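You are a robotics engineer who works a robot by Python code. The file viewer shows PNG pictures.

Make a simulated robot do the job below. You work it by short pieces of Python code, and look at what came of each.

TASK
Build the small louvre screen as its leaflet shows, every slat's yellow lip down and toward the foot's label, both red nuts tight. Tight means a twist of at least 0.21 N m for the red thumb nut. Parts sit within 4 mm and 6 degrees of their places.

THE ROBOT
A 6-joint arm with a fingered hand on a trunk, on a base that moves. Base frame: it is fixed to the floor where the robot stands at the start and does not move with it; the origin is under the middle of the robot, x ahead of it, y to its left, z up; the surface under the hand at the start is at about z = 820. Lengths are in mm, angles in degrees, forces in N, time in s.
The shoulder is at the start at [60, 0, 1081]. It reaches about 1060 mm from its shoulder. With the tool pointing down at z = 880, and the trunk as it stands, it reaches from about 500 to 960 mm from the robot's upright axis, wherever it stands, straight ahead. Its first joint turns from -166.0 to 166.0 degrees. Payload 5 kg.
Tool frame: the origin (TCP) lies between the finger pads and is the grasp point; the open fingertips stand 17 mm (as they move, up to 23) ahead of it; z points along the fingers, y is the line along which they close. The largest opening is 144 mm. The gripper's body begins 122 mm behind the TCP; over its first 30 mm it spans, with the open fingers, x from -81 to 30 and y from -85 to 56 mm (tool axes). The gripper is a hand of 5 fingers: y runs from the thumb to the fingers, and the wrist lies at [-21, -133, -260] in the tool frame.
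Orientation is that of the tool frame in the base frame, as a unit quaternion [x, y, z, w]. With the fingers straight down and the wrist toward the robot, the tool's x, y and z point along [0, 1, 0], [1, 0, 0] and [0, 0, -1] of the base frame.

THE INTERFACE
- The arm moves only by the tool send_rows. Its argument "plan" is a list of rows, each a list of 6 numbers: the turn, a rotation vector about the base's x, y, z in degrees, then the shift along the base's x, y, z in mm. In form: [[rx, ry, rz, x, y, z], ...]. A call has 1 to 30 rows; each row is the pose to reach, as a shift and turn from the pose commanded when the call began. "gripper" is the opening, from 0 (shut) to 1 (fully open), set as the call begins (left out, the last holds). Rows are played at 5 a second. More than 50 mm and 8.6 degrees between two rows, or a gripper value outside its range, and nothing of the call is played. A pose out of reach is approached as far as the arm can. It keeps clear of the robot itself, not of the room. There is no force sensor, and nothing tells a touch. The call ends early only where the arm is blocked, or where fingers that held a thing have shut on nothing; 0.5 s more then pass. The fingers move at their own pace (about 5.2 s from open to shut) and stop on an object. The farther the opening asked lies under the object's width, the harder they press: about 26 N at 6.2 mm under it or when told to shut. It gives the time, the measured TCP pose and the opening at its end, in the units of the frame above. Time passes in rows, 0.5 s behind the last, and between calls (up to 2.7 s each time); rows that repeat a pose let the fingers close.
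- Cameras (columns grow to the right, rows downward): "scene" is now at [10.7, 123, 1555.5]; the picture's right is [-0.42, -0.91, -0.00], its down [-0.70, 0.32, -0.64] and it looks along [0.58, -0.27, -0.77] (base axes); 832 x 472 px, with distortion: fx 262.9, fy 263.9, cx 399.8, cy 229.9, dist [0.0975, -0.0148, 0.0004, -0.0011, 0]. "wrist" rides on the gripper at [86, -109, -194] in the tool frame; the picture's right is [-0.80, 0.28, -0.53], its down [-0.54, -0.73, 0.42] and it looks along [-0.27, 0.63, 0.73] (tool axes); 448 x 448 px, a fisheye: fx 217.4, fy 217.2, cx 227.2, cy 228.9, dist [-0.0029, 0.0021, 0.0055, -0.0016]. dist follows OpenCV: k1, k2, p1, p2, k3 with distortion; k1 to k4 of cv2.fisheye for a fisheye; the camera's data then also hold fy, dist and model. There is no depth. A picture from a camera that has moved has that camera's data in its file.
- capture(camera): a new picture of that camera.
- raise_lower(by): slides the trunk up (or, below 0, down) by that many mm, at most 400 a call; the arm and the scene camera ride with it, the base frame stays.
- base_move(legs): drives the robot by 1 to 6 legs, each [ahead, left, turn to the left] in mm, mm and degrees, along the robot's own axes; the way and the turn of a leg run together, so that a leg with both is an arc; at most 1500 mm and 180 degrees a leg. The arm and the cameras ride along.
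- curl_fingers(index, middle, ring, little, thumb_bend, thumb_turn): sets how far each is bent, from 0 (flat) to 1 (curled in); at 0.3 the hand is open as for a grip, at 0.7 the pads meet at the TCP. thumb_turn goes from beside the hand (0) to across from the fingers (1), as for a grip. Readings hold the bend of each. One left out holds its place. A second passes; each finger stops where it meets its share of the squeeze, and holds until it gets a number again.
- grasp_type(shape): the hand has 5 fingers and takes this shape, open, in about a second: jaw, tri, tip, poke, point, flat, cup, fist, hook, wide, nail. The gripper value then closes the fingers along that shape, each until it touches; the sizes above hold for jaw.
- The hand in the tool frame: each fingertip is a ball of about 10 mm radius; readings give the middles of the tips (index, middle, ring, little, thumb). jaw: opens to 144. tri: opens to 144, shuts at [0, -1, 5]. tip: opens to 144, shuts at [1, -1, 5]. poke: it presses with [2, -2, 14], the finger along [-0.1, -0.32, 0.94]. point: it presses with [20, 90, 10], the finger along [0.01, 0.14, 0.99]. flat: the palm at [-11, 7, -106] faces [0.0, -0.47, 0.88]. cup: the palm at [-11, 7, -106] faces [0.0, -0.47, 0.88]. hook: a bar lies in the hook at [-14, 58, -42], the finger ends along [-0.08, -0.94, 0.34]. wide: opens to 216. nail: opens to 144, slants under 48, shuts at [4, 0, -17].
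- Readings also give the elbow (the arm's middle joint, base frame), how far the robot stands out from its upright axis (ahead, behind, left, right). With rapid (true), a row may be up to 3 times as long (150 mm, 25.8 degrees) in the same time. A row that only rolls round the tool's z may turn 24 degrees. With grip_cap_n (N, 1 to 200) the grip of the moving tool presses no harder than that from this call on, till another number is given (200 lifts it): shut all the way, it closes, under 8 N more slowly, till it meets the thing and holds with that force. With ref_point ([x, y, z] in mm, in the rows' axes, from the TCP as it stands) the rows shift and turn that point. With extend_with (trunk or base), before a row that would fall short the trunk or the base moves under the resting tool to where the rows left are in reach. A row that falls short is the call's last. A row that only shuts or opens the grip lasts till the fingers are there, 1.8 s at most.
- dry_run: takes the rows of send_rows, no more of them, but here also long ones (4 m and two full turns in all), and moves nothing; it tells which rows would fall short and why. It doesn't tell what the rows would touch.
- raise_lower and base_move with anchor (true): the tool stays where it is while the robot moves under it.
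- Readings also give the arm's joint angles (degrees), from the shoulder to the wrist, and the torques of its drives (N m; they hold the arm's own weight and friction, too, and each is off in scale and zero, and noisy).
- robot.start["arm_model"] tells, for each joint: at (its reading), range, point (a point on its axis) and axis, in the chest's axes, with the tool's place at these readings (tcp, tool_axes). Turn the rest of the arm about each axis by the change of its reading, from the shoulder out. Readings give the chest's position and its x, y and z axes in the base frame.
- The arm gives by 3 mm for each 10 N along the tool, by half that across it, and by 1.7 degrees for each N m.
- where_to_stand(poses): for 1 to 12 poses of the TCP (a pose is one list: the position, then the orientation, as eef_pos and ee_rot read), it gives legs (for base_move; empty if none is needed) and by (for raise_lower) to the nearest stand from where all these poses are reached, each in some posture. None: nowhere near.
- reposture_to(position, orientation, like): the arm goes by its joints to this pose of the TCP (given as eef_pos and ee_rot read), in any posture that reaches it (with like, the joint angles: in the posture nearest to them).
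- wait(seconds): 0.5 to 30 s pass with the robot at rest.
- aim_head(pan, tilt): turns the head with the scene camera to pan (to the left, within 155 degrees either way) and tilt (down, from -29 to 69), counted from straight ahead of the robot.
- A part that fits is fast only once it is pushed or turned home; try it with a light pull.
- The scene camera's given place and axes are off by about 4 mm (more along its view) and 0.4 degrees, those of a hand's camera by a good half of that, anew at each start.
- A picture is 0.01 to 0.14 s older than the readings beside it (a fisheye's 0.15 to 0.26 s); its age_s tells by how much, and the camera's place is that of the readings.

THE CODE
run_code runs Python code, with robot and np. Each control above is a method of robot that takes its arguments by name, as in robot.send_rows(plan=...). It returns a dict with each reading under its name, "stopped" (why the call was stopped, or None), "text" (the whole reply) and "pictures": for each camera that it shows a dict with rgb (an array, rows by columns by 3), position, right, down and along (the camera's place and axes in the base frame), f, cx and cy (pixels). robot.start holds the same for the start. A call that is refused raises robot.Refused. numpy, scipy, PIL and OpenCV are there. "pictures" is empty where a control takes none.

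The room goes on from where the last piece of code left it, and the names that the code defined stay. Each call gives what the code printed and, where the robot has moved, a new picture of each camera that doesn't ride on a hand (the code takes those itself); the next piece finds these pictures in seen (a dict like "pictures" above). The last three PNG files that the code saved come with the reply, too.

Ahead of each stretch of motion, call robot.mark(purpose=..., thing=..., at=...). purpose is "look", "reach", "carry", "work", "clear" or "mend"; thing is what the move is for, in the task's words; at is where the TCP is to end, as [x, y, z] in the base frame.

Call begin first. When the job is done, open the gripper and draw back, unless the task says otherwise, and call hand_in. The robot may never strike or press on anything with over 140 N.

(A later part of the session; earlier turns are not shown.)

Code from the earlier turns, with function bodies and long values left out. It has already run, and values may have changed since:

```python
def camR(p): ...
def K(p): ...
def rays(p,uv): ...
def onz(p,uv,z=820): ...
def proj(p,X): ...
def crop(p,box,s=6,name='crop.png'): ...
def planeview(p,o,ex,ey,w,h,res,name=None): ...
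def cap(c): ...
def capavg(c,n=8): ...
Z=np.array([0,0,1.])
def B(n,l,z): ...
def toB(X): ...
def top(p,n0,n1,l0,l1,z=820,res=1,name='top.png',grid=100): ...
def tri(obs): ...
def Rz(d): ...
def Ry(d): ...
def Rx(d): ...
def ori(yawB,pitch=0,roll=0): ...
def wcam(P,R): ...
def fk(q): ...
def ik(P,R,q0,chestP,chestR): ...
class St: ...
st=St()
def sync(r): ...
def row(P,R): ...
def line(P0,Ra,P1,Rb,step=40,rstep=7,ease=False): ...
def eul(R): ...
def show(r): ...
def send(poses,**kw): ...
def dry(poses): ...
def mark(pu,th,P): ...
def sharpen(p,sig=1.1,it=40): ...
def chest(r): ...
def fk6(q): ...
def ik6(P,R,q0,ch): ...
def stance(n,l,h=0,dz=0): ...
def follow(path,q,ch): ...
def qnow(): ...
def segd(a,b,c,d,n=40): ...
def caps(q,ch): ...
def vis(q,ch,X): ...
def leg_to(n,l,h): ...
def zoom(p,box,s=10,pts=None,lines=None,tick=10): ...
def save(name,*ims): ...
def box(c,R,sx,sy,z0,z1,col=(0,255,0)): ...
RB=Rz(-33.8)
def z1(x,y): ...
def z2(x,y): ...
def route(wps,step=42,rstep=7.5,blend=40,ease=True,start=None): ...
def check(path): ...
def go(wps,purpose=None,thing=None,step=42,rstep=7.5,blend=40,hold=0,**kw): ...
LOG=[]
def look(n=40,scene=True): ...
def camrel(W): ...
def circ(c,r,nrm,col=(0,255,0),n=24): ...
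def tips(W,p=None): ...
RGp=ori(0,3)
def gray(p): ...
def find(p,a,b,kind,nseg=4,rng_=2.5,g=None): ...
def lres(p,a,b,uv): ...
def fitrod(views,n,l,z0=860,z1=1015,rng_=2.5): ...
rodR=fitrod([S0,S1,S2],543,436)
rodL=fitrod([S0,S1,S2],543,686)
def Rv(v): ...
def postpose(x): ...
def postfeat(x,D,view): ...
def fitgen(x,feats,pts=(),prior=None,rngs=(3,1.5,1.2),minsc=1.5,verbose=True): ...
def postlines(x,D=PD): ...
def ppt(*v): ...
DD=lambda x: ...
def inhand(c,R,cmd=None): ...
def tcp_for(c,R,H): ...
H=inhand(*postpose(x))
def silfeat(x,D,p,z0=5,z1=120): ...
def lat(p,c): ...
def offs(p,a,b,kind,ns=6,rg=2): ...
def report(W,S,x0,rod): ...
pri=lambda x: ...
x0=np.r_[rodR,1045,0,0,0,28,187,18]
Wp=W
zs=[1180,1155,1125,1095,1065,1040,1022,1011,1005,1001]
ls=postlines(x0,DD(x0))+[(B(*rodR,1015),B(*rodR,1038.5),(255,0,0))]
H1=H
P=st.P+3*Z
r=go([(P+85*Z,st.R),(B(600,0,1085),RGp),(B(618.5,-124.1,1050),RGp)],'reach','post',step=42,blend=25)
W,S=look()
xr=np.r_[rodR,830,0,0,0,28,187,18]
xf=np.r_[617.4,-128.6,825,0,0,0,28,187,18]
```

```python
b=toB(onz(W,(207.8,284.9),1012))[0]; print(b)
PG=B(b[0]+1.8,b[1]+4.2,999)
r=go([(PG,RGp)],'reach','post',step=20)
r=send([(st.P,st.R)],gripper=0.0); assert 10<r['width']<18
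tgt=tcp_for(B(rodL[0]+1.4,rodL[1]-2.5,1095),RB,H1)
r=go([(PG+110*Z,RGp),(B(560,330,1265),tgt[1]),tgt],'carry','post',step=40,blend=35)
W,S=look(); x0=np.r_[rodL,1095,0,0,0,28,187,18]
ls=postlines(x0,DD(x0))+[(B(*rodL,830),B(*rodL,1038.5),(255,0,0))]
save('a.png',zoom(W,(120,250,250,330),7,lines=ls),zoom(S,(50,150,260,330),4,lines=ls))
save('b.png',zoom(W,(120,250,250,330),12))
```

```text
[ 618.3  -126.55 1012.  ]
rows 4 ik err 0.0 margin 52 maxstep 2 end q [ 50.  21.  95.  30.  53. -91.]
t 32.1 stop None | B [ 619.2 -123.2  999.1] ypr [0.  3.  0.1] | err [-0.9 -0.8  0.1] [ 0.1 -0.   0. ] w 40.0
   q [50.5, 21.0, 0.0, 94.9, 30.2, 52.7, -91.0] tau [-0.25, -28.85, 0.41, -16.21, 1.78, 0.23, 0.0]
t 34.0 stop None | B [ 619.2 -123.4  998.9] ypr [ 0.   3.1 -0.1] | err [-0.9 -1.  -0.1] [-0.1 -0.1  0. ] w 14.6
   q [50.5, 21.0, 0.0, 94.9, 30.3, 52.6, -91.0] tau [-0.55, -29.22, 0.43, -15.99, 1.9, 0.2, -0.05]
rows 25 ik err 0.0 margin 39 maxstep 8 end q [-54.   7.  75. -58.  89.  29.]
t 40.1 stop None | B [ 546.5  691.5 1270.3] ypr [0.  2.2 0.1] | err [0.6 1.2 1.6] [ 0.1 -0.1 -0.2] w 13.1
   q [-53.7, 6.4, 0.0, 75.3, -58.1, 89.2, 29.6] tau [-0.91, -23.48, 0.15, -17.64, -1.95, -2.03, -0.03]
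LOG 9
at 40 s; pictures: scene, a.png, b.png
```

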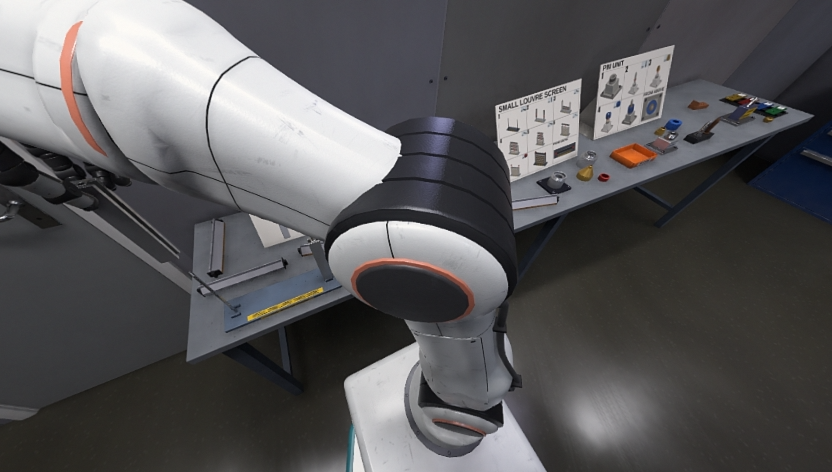

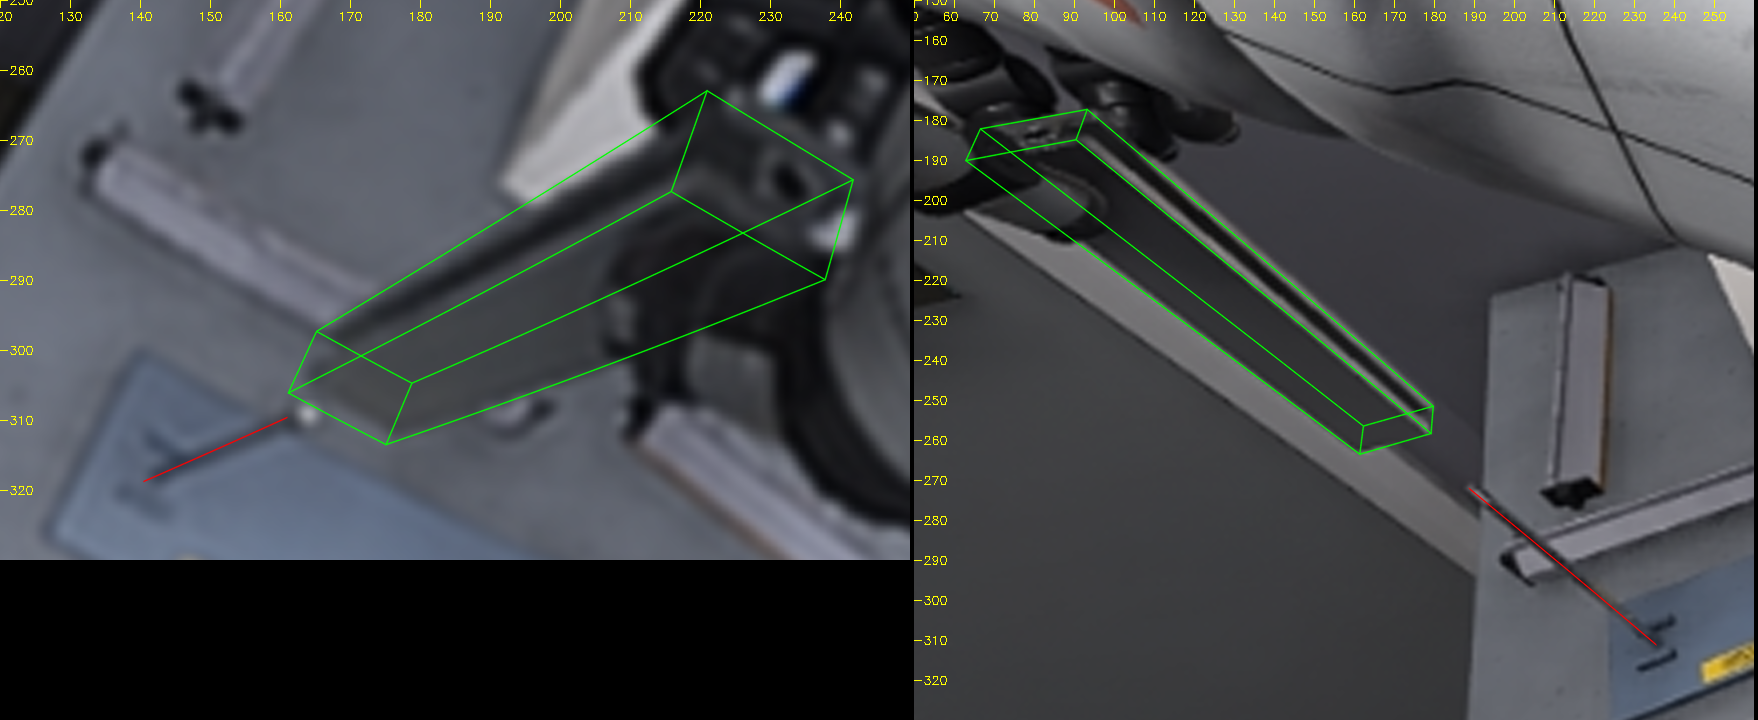

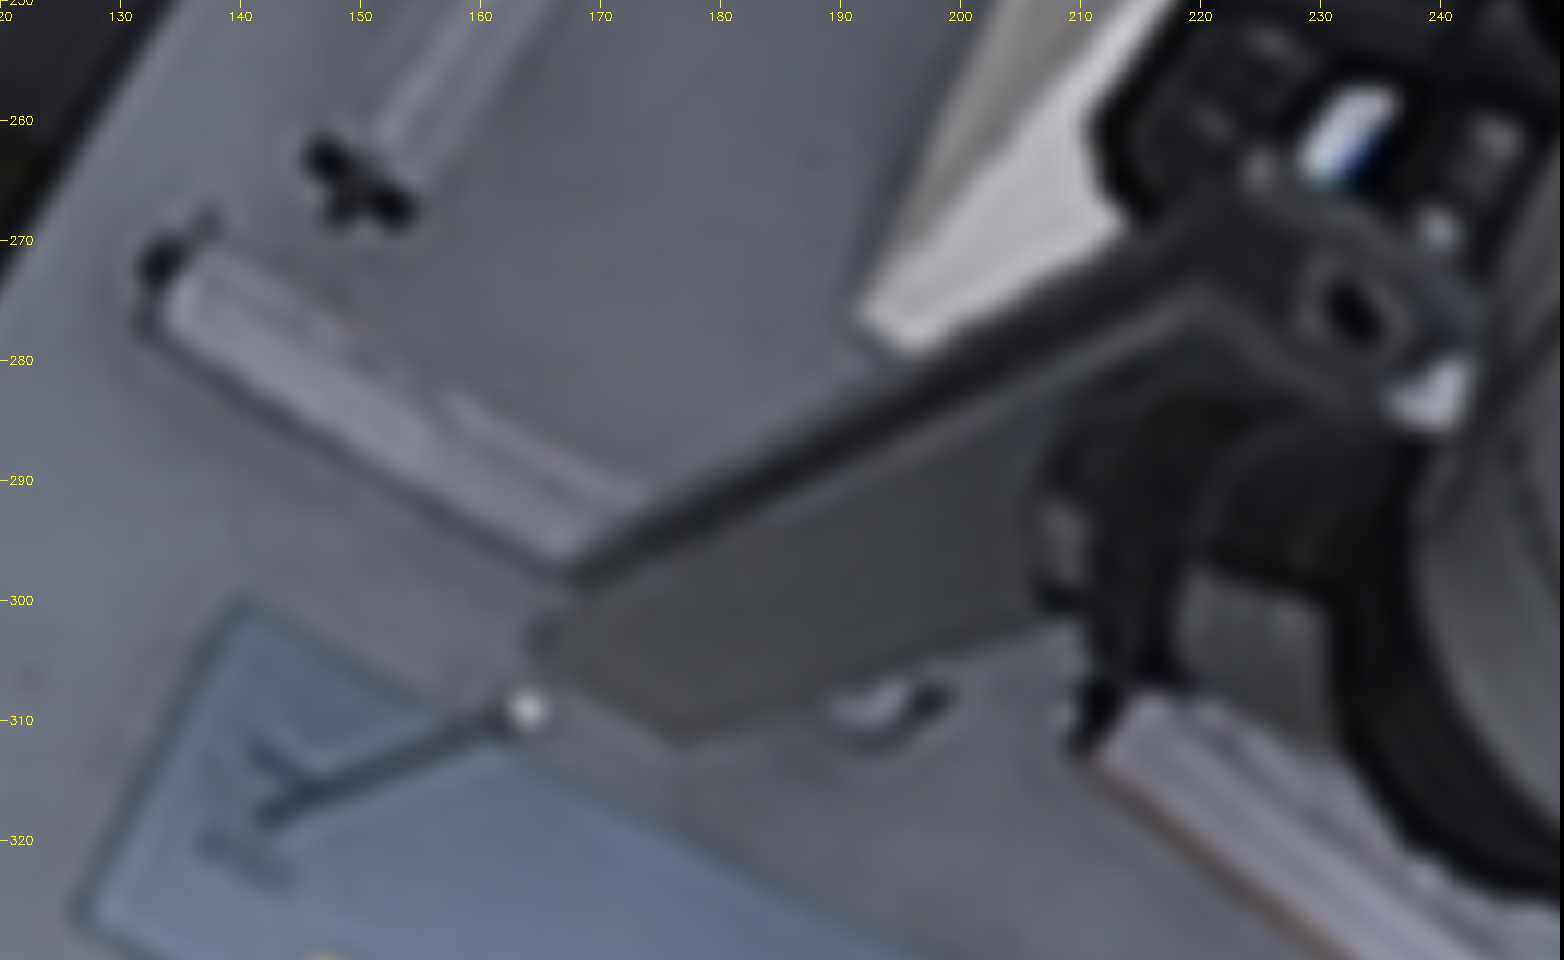

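```python
report(W,S,x0,rodL)
c,R=postpose(x0); print('scene groove',offs(S,c+R@[0,-14,10],c+R@[0,-14,170],'dip'))
print('scene rod tip',offs(S,B(*rodL,1027),B(*rodL,1040),'peak',2))
pri=lambda x:np.array([(x[2]-x0[2])*.5,(x[7]-187)*.3,(x[6]-28)*.5,x[5]*.05,(x[8]-18)*.5])
xw=fitgen(x0+np.r_[2,-1.5,np.zeros(7)],[(W,lambda x:postfeat(x,DD(x),'w'))],pts=[(W,ppt(0,0,1),(232.6,276.1),1)],prior=pri,rngs=(1.5,1.2),verbose=2)
print('rod top by wrist',toB(onz(W,(163.9,309),1040)),'right was',toB(onz(LOG[4][0],(164.4,307.9),1040)))
save('a.png',zoom(S,(140,230,250,325),10))
```

```text
wrist left dir [0.62 0.78 0.  ]
  rod [-0.31  0.27 -0.3  -0.77 -0.95 -1.19]
  post dip [ 2.13  0.92  0.12 -0.49 -0.95  1.76]
  post edge [0.67 0.15 0.03 0.11]
scene left dir [-0.52  0.86  0.  ]
  rod [ 0.25  0.43  0.35 -0.73  0.01  0.06]
  post edge [-0.02 -0.14 -0.29 -0.43 -0.57 -0.75]
  post edge [2.17 2.01 1.79 1.56 1.54 1.38]
scene groove [ 0.15 -0.01 -0.81 -0.03  0.07 -0.1 ]
scene rod tip [-0.31 -0.35]
fit [ 540.99  690.7  1094.99    1.79    0.73   -0.03   28.07  186.89   18.16] 
 sd [0.36 0.45 0.3  0.2  0.19 1.31 0.29 0.51 0.33]
[[-0.6, -0.2, -0.0, 0.1, 0.1, 0.3], [0.1, 0.2, 0.0, -0.0], [-0.1], [0.1, 0.5], [-0.0, -0.0, 0.0, -0.0, 0.1]]
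rod top by wrist [[ 544.82  684.06 1040.  ]] right was [[ 545.24  433.59 1040.  ]]
at 40 s; pictures: a.png
```

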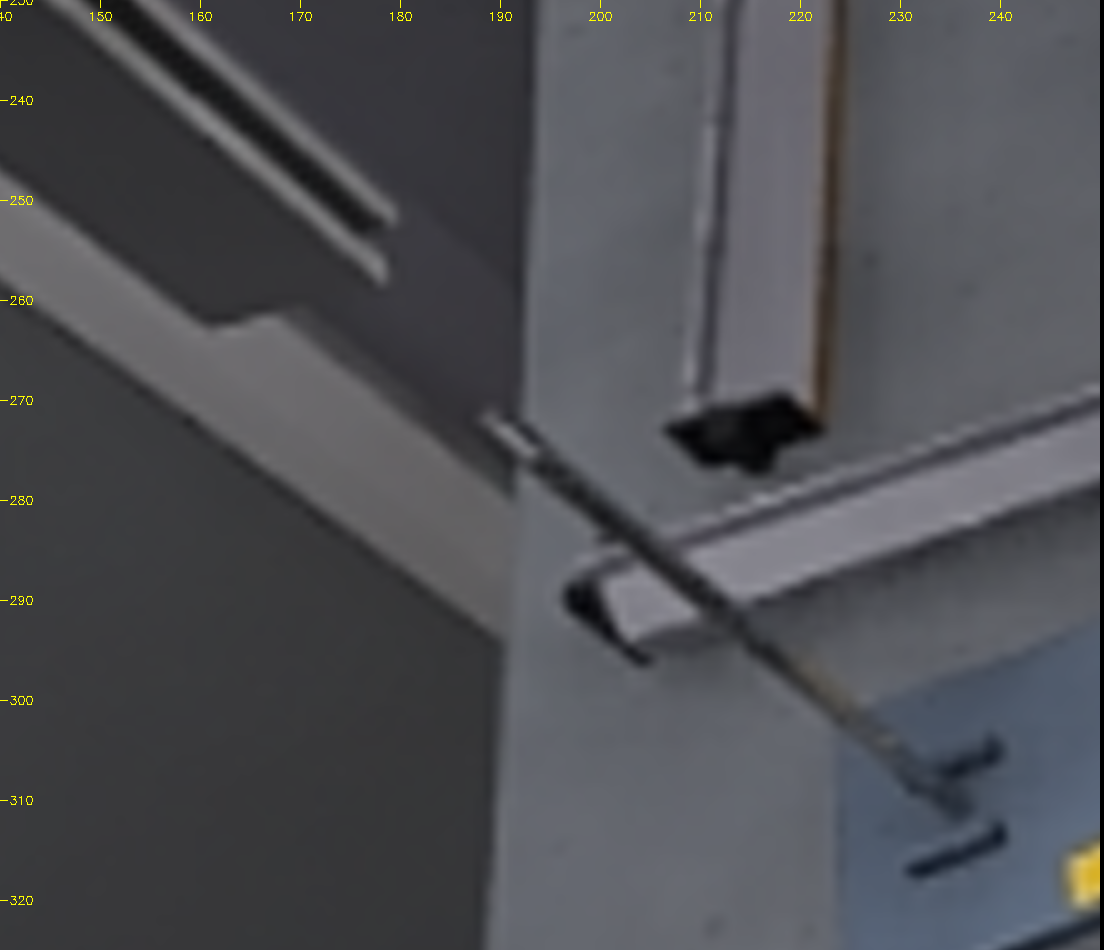

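```python
def adj(pivot,shift,rotB=(0,0,0)):
    dR=Rv(B(*rotB)); return pivot+shift+dR@(st.P-pivot), dR@st.R
# top must go +n (turn about +l) and +l (turn about -n)
r=go([adj(B(*rodL,1095),B(-1.6,-1.2,-49),(-.35,.3,0))],'carry','post',step=20)
W,S=look(); x0=np.r_[rodL,1046,0,0,0,28,187,18]
report(W,S,x0,rodL)
c,R=postpose(x0); print('scene groove',offs(S,c+R@[0,-14,10],c+R@[0,-14,170],'dip'))
print('scene rod tip',offs(S,B(*rodL,1027),B(*rodL,1036),'peak',2))
ls=postlines(x0,DD(x0))+[(B(*rodL,828),B(*rodL,1038.5),(255,0,0))]
save('a.png',zoom(W,(130,280,200,330),10),zoom(S,(160,245,220,295),10),zoom(S,(160,245,220,295),10,lines=ls))
```

```text
rows 4 ik err 0.0 margin 63 maxstep 3 end q [-54.   5.  84. -56.  82.  36.]
t 41.3 stop None | B [ 544.6  690.5 1219.3] ypr [ 0.2  1.9 -0.5] | err [-0.6  0.4 -0.4] [-0.2 -0.2 -0.1] w 13.7
   q [-53.8, 5.0, 0.0, 83.9, -56.7, 82.2, 36.1] tau [-0.6, -24.4, 0.22, -17.89, -2.12, -1.9, 0.0]
LOG 10
wrist left dir [0.61 0.79 0.  ]
  rod [-1.07 -0.7  -1.55 -1.7  -2.04 -2.24]
  post dip [-0.92 -2.37 -0.68]
  post edge [-2.1  -2.77 -2.41]
scene left dir [-0.52  0.86  0.  ]
  rod [ 0.47  0.49  0.31 -0.79 -0.07  0.03]
  post edge [-2.31 -2.15 -1.98 -1.9  -1.82 -1.63]
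  post edge [-0.36 -0.18 -0.11  0.01  0.13  0.29]
scene groove [-2.6  -2.32 -2.16 -2.09 -1.92 -0.97]
scene rod tip [-0.12]
at 41 s; pictures: scene, a.png
```

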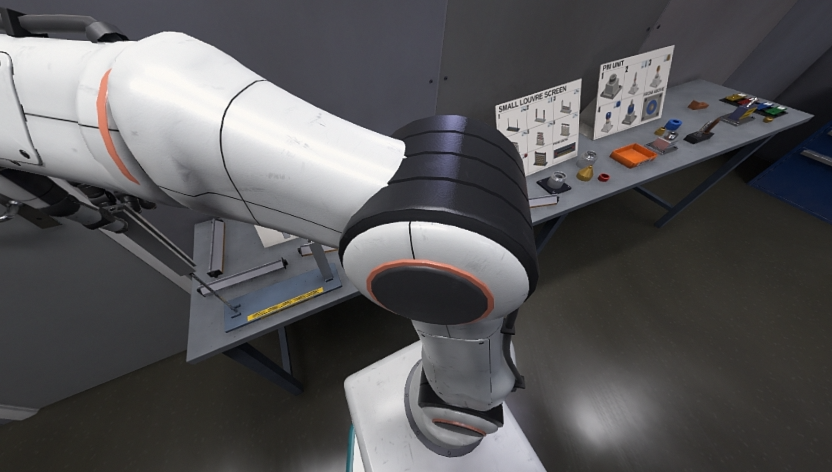

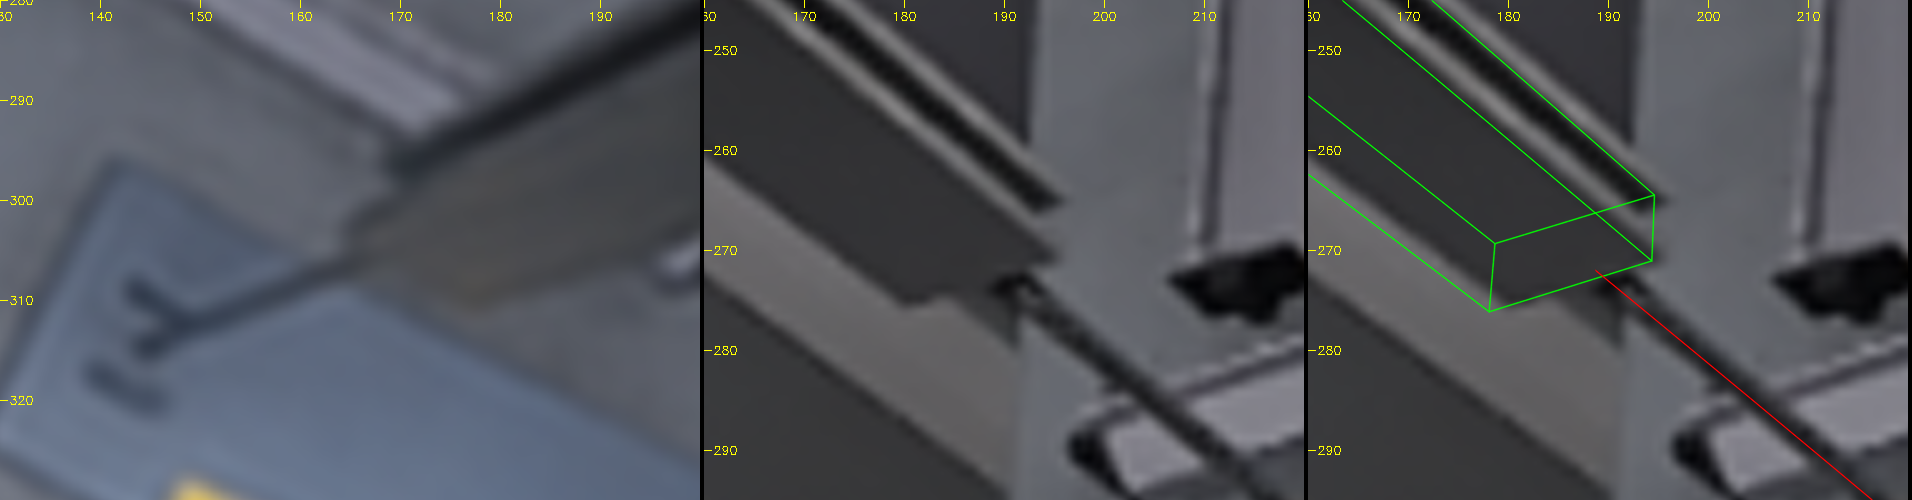

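```python
def rep2(zb):
    x0=np.r_[rodL,zb,0,0,0,28,187,18]
    report(W,S,x0,rodL)
    c,R=postpose(x0); print('scene groove',offs(S,c+R@[0,-14,10],c+R@[0,-14,170],'dip'))
    ls=postlines(x0,DD(x0))+[(B(*rodL,828),B(*rodL,1038.5),(255,0,0))]
    save('a.png',zoom(W,(130,280,200,330),10),zoom(S,(160,245,220,295),10),zoom(S,(160,245,220,295),10,lines=ls))
r=send([(st.P+B(-1.9,1.5,-2),st.R)])
W,S=look(); rep2(1044)
```

```text
t 41.9 stop None | B [ 542.6  692.3 1218.3] ypr [ 0.2  1.9 -0.5] | err [-0.8  0.7  0.6] [-0.2 -0.2 -0.1] w 13.7
   q [-54.1, 5.0, 0.0, 84.1, -56.9, 82.2, 36.5] tau [-0.46, -23.0, 0.23, -17.93, -1.98, -1.94, 0.01]
LOG 11
wrist left dir [0.61 0.79 0.  ]
  rod [-1.2  -0.82 -1.46 -1.89 -2.2  -2.34]
  post dip [-2.11 -0.45]
  post edge []
scene left dir [-0.52  0.86  0.  ]
  rod [ 0.55  0.43  0.09 -0.94 -0.08  0.08]
  post edge [0.02 0.22 0.33 0.49 0.64 0.77]
  post edge [1.95 2.1  2.21 2.4  2.49 2.67]
scene groove [-0.23 -0.12  0.13  0.26  0.81  1.59]
at 42 s; pictures: scene, a.png
```

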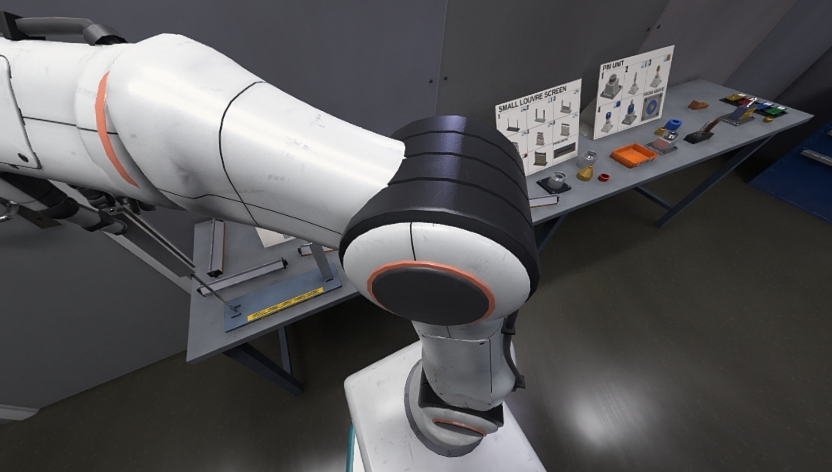

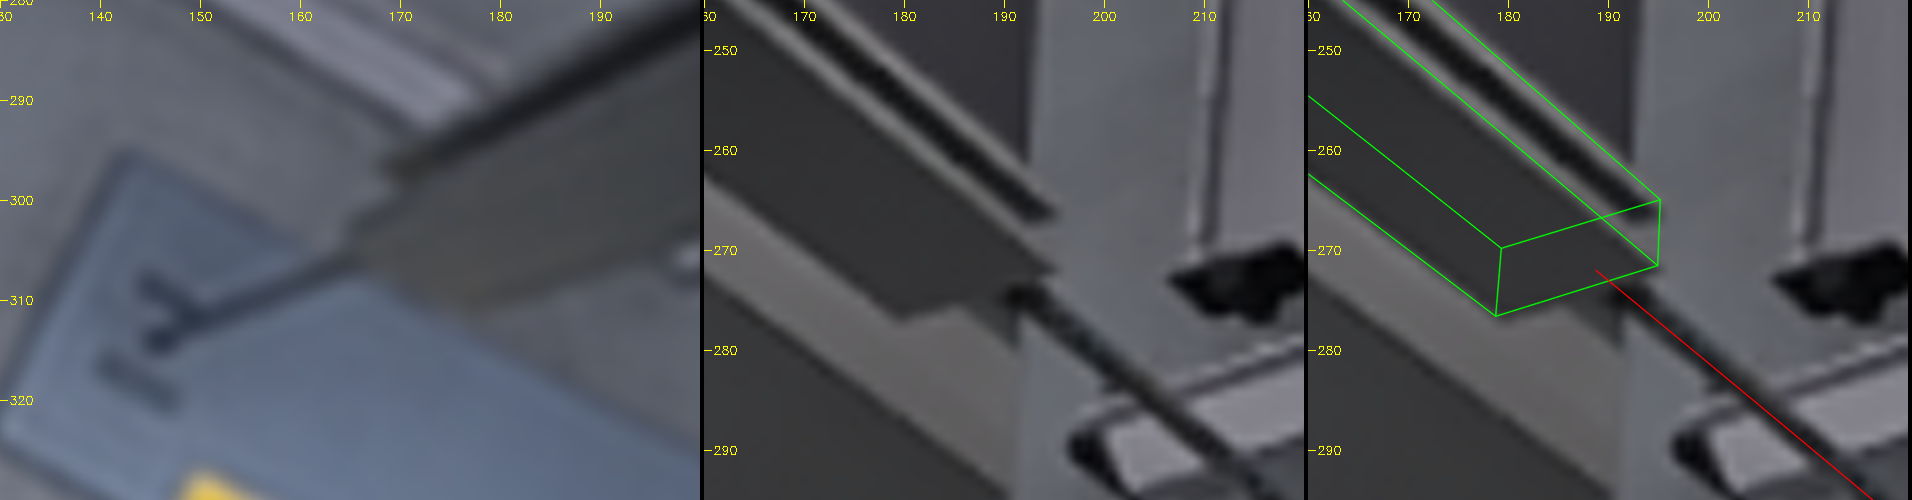

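```python
sh=np.array([.61,.79])*-2.4
x0=np.r_[rodL+sh,1044,0,0,0,28,187,18]; report(W,S,x0,rodL+sh)
ls=postlines(x0,DD(x0))+[(B(*(rodL+sh),828),B(*(rodL+sh),1038.5),(255,0,0))]
save('a.png',zoom(W,(130,250,250,330),7,lines=ls),zoom(W,(130,250,250,330),7))
```

```text
wrist left dir [0.63 0.78 0.  ]
  rod [1.19 1.57 0.93 0.5  0.2  0.02]
  post dip [ 0.32 -0.81 -1.26 -1.36 -1.52  1.9 ]
  post edge [-1.21 -1.55 -1.59 -1.04]
scene left dir [-0.51  0.86  0.  ]
  rod [ 1.52  1.31  1.07 -0.09  0.75  0.97]
  post edge [0.82 1.   1.11 1.27 1.42 1.56]
  post edge [2.87 3.  ]
at 42 s; pictures: a.png
```

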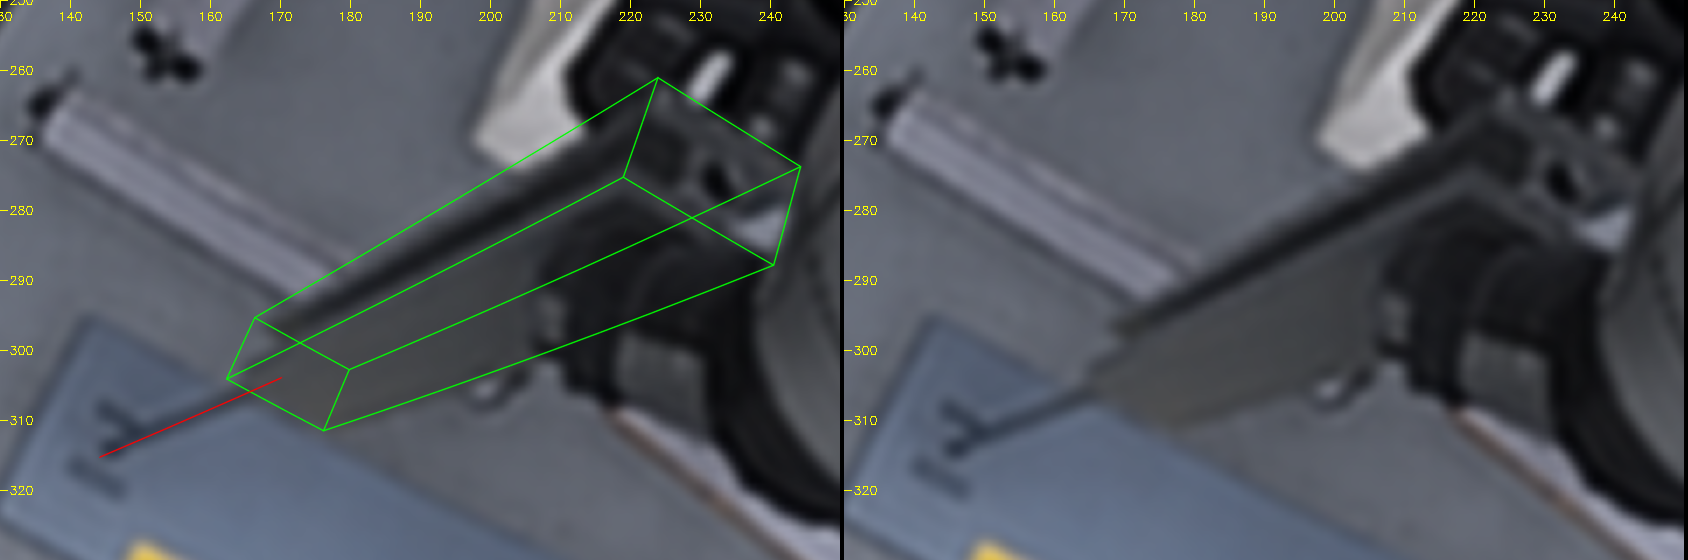

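```python
Wp=W
P=st.P+B(.8,.5,0)
mark('carry','post',P-21*Z)
r=send([(P-dz*Z,st.R) for dz in (1,4,8,13,21)])
W,S=look(); rep2(1023)
save('b.png',zoom(Wp,(130,245,260,330),7),zoom(W,(130,245,260,330),7))
```

```text
t 43.3 stop None | B [ 544.2  691.1 1195.8] ypr [ 0.2  1.9 -0.5] | err [ 0.1 -1.  -0.9] [-0.2 -0.2 -0.1] w 13.7
   q [-54.0, 4.8, 0.0, 87.4, -56.3, 78.9, 39.4] tau [-0.55, -24.31, 0.27, -17.91, -2.01, -1.89, 0.0]
LOG 12
wrist left dir [0.62 0.78 0.  ]
  rod [ 0.02 -0.05 -0.48 -0.7  -1.07 -1.73]
  post dip [-0.09 -1.21 -1.4  -1.61 -1.82 -2.  ]
  post edge [-1.16 -1.49 -2.13]
scene left dir [-0.52  0.86  0.  ]
  rod [ 0.33  0.41  0.23 -0.89 -0.13  0.13]
  post edge [-0.83 -0.64 -0.48 -0.37 -0.17 -0.02]
  post edge [1.19 1.29 1.46 1.63 1.75 1.87]
scene groove [-0.98 -0.82 -0.51 -0.31 -0.3   0.71]
at 43 s; pictures: scene, a.png, b.png
```

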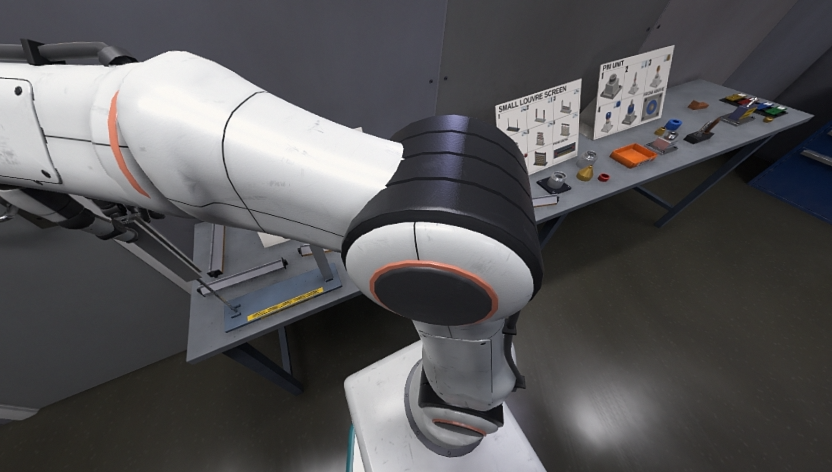

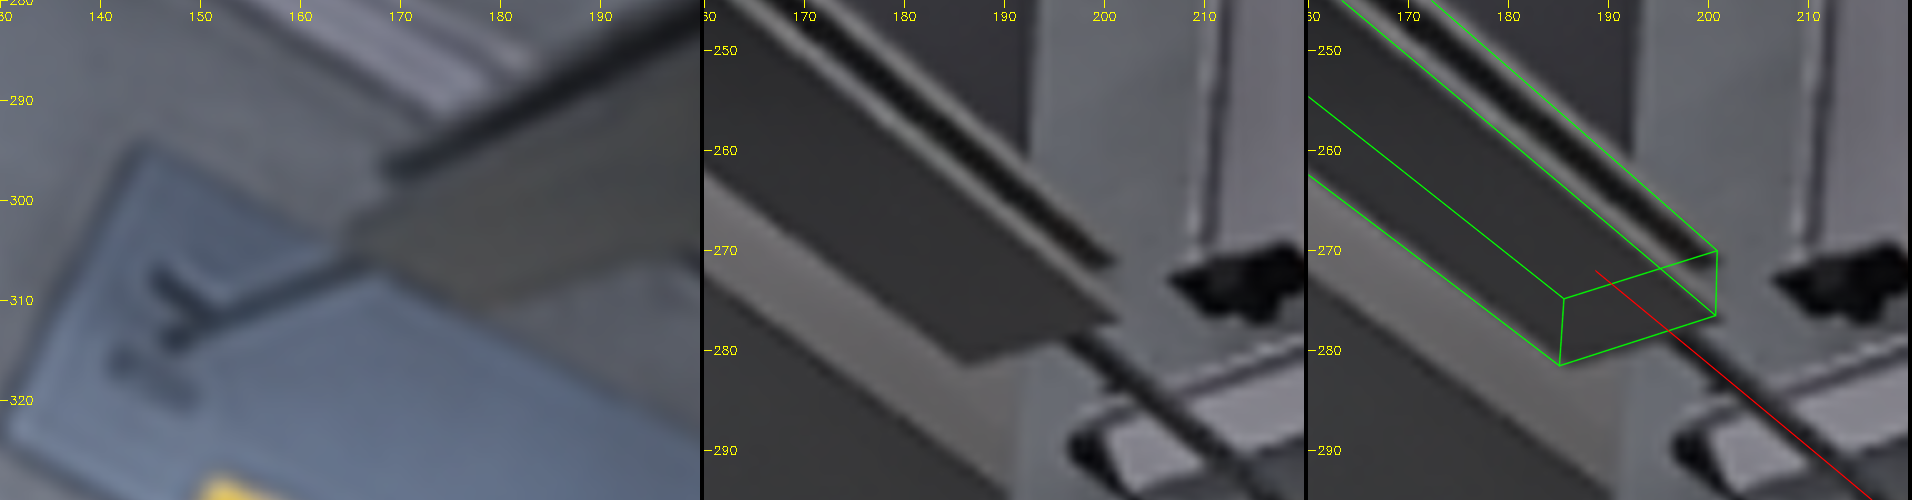

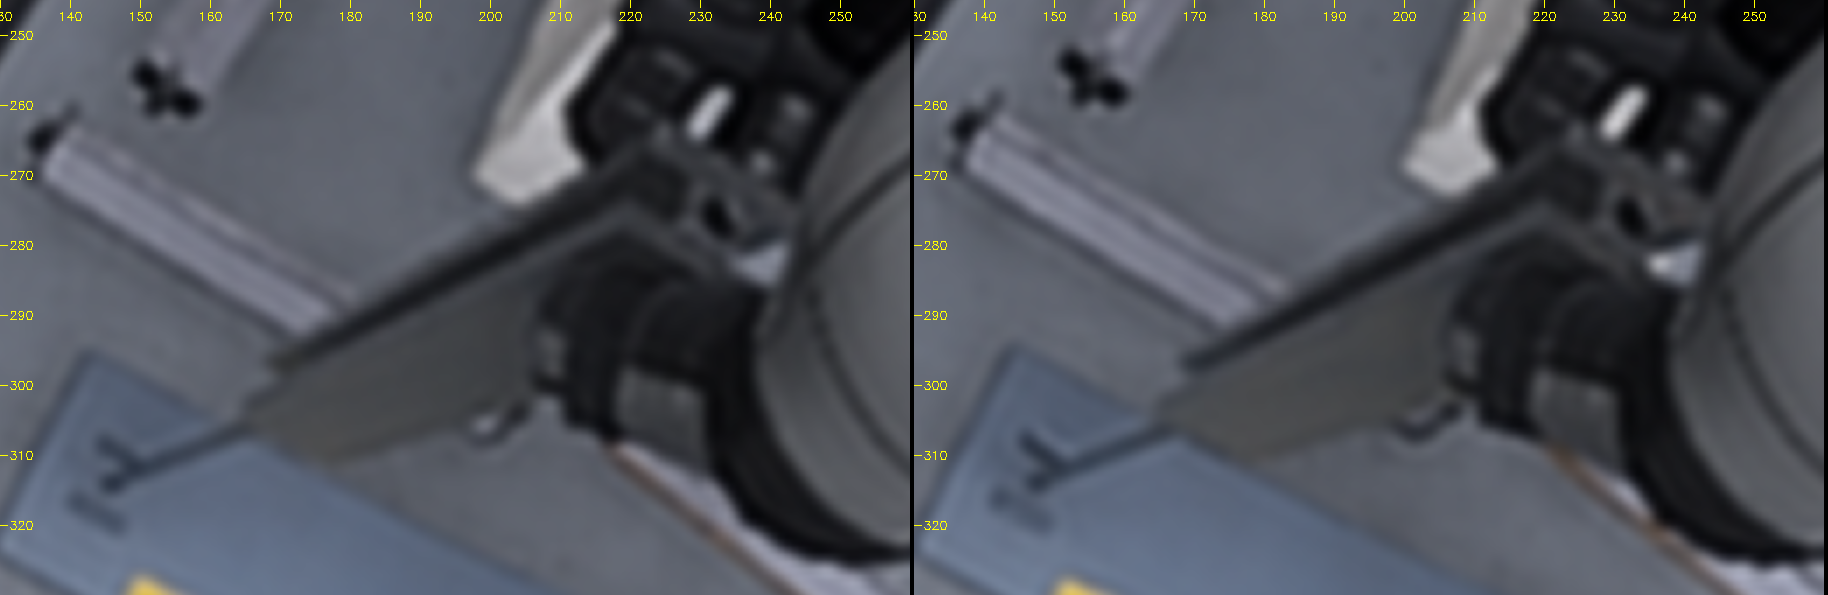

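```python
P=st.P+B(.4,-.5,0); zs=[1180,1155,1125,1095,1065,1040,1022,1011,1005,1002]
mark('carry','post',[P[0],P[1],1002])
r=send([(np.array([P[0],P[1],z]),st.R) for z in zs])
W,S=look(); x0=np.r_[rodL,830,0,0,0,28,187,18]
ls=postlines(x0,DD(x0))+[(B(*rodL,1015),B(*rodL,1038.5),(255,0,0))]
save('a.png',zoom(W,(130,235,270,330),7),zoom(W,(130,235,270,330),7,lines=ls)); save('b.png',zoom(W,(0,0,448,448),2,tick=50),zoom(W,(165,160,265,250),10))
```

```text
t 45.5 stop None | B [ 545.2  690.7 1005.3] ypr [ 0.2  2.  -0.3] | err [ 0.7 -0.9  3.3] [ 0.  -0.3 -0.1] w 13.7
   q [-54.0, 10.2, 0.0, 108.2, -59.4, 54.0, 67.3] tau [-0.72, -20.36, 0.25, -14.57, -1.22, -1.19, 0.04]
LOG 13
at 46 s; pictures: scene, a.png, b.png
```

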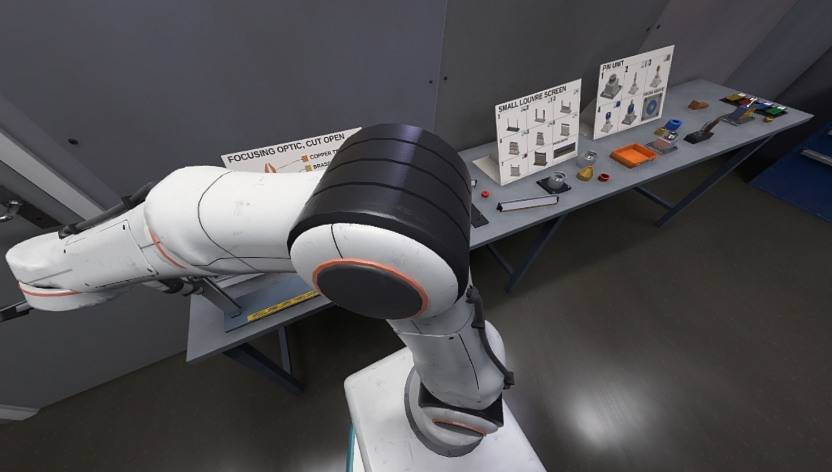

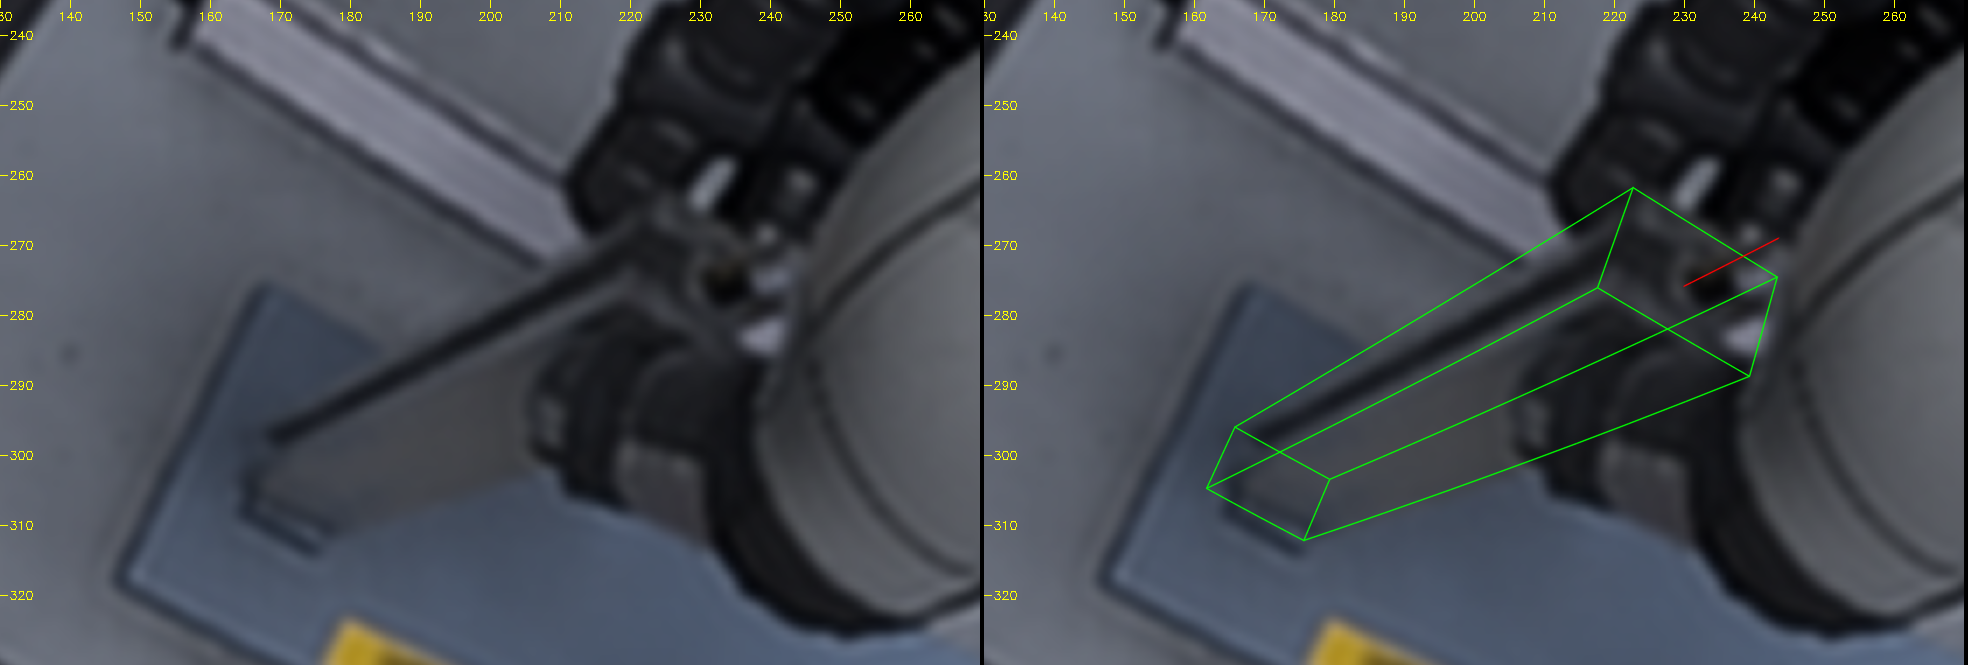

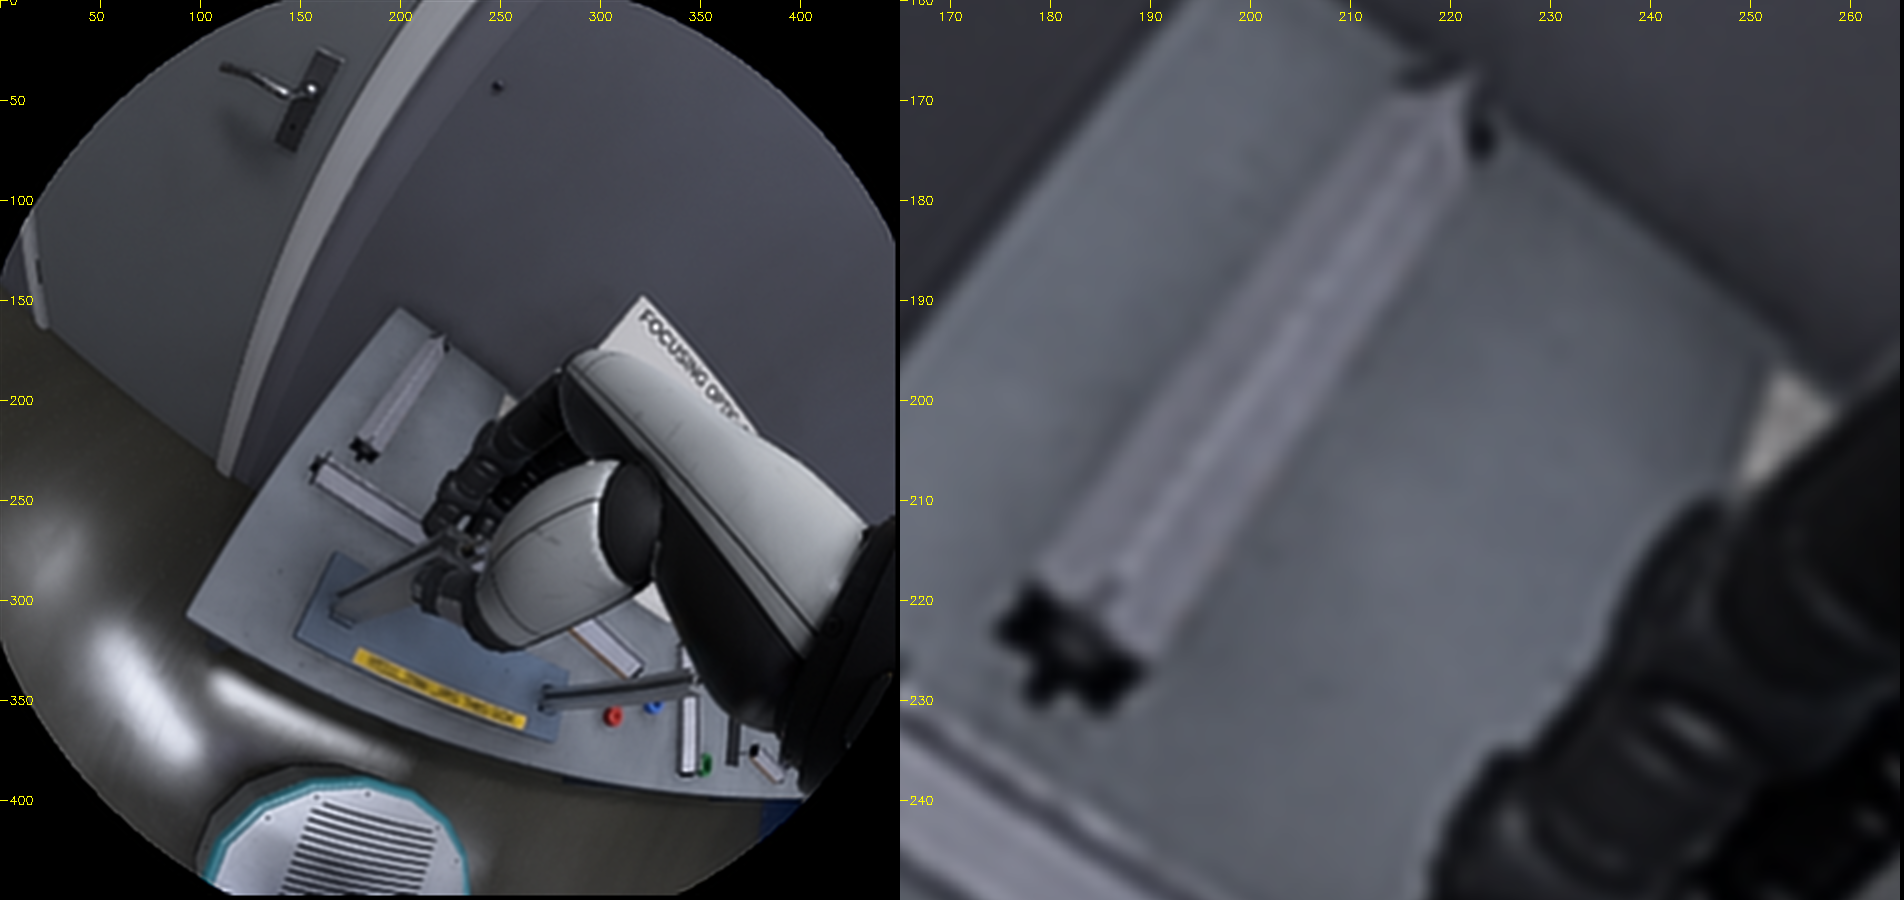

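```python
cmdL=st.P.copy(); WpostL=W
mark('clear','post',st.P+85*Z)
P=st.P+3*Z
r=send([(P,st.R)]*3,gripper=36/144)
RGs=ori(-15,3)
r=go([(P+85*Z,st.R),(B(545,330,1085),ori(0,3)),(B(541,-340,945),RGs),(B(541,-343,905),RGs)],'reach','slat',step=45,blend=25)
W,S=look()
save('a.png',zoom(W,(0,0,448,448),2,tick=50),zoom(S,(170,220,360,335),5))
save('b.png',zoom(W,(130,190,300,380),7))
```

```text
t 46.6 stop None | B [ 545.3  691.1 1005.4] ypr [ 0.2  1.9 -0.5] | err [ 0.8 -0.6  0.4] [-0.2 -0.2 -0.1] w 31.5
   q [-54.0, 10.2, 0.0, 108.0, -59.3, 54.2, 67.1] tau [-0.51, -23.99, -0.04, -15.63, -1.68, -0.92, -0.12]
rows 27 ik err 0.0 margin 12 maxstep 14 end q [ 66.  46.  70.  30.  53. -91.]
t 53.1 stop None | B [ 541.7 -343.6  905.2] ypr [-14.7   3.1   0.1] | err [ 0.7 -0.6  0.2] [ 0.  -0.1  0.3] w 35.4
   q [66.0, 44.9, 0.0, 71.1, 30.4, 53.2, -91.8] tau [-0.66, -37.32, 0.42, -16.02, 1.78, 0.28, 0.01]
LOG 14
at 53 s; pictures: scene, a.png, b.png
```

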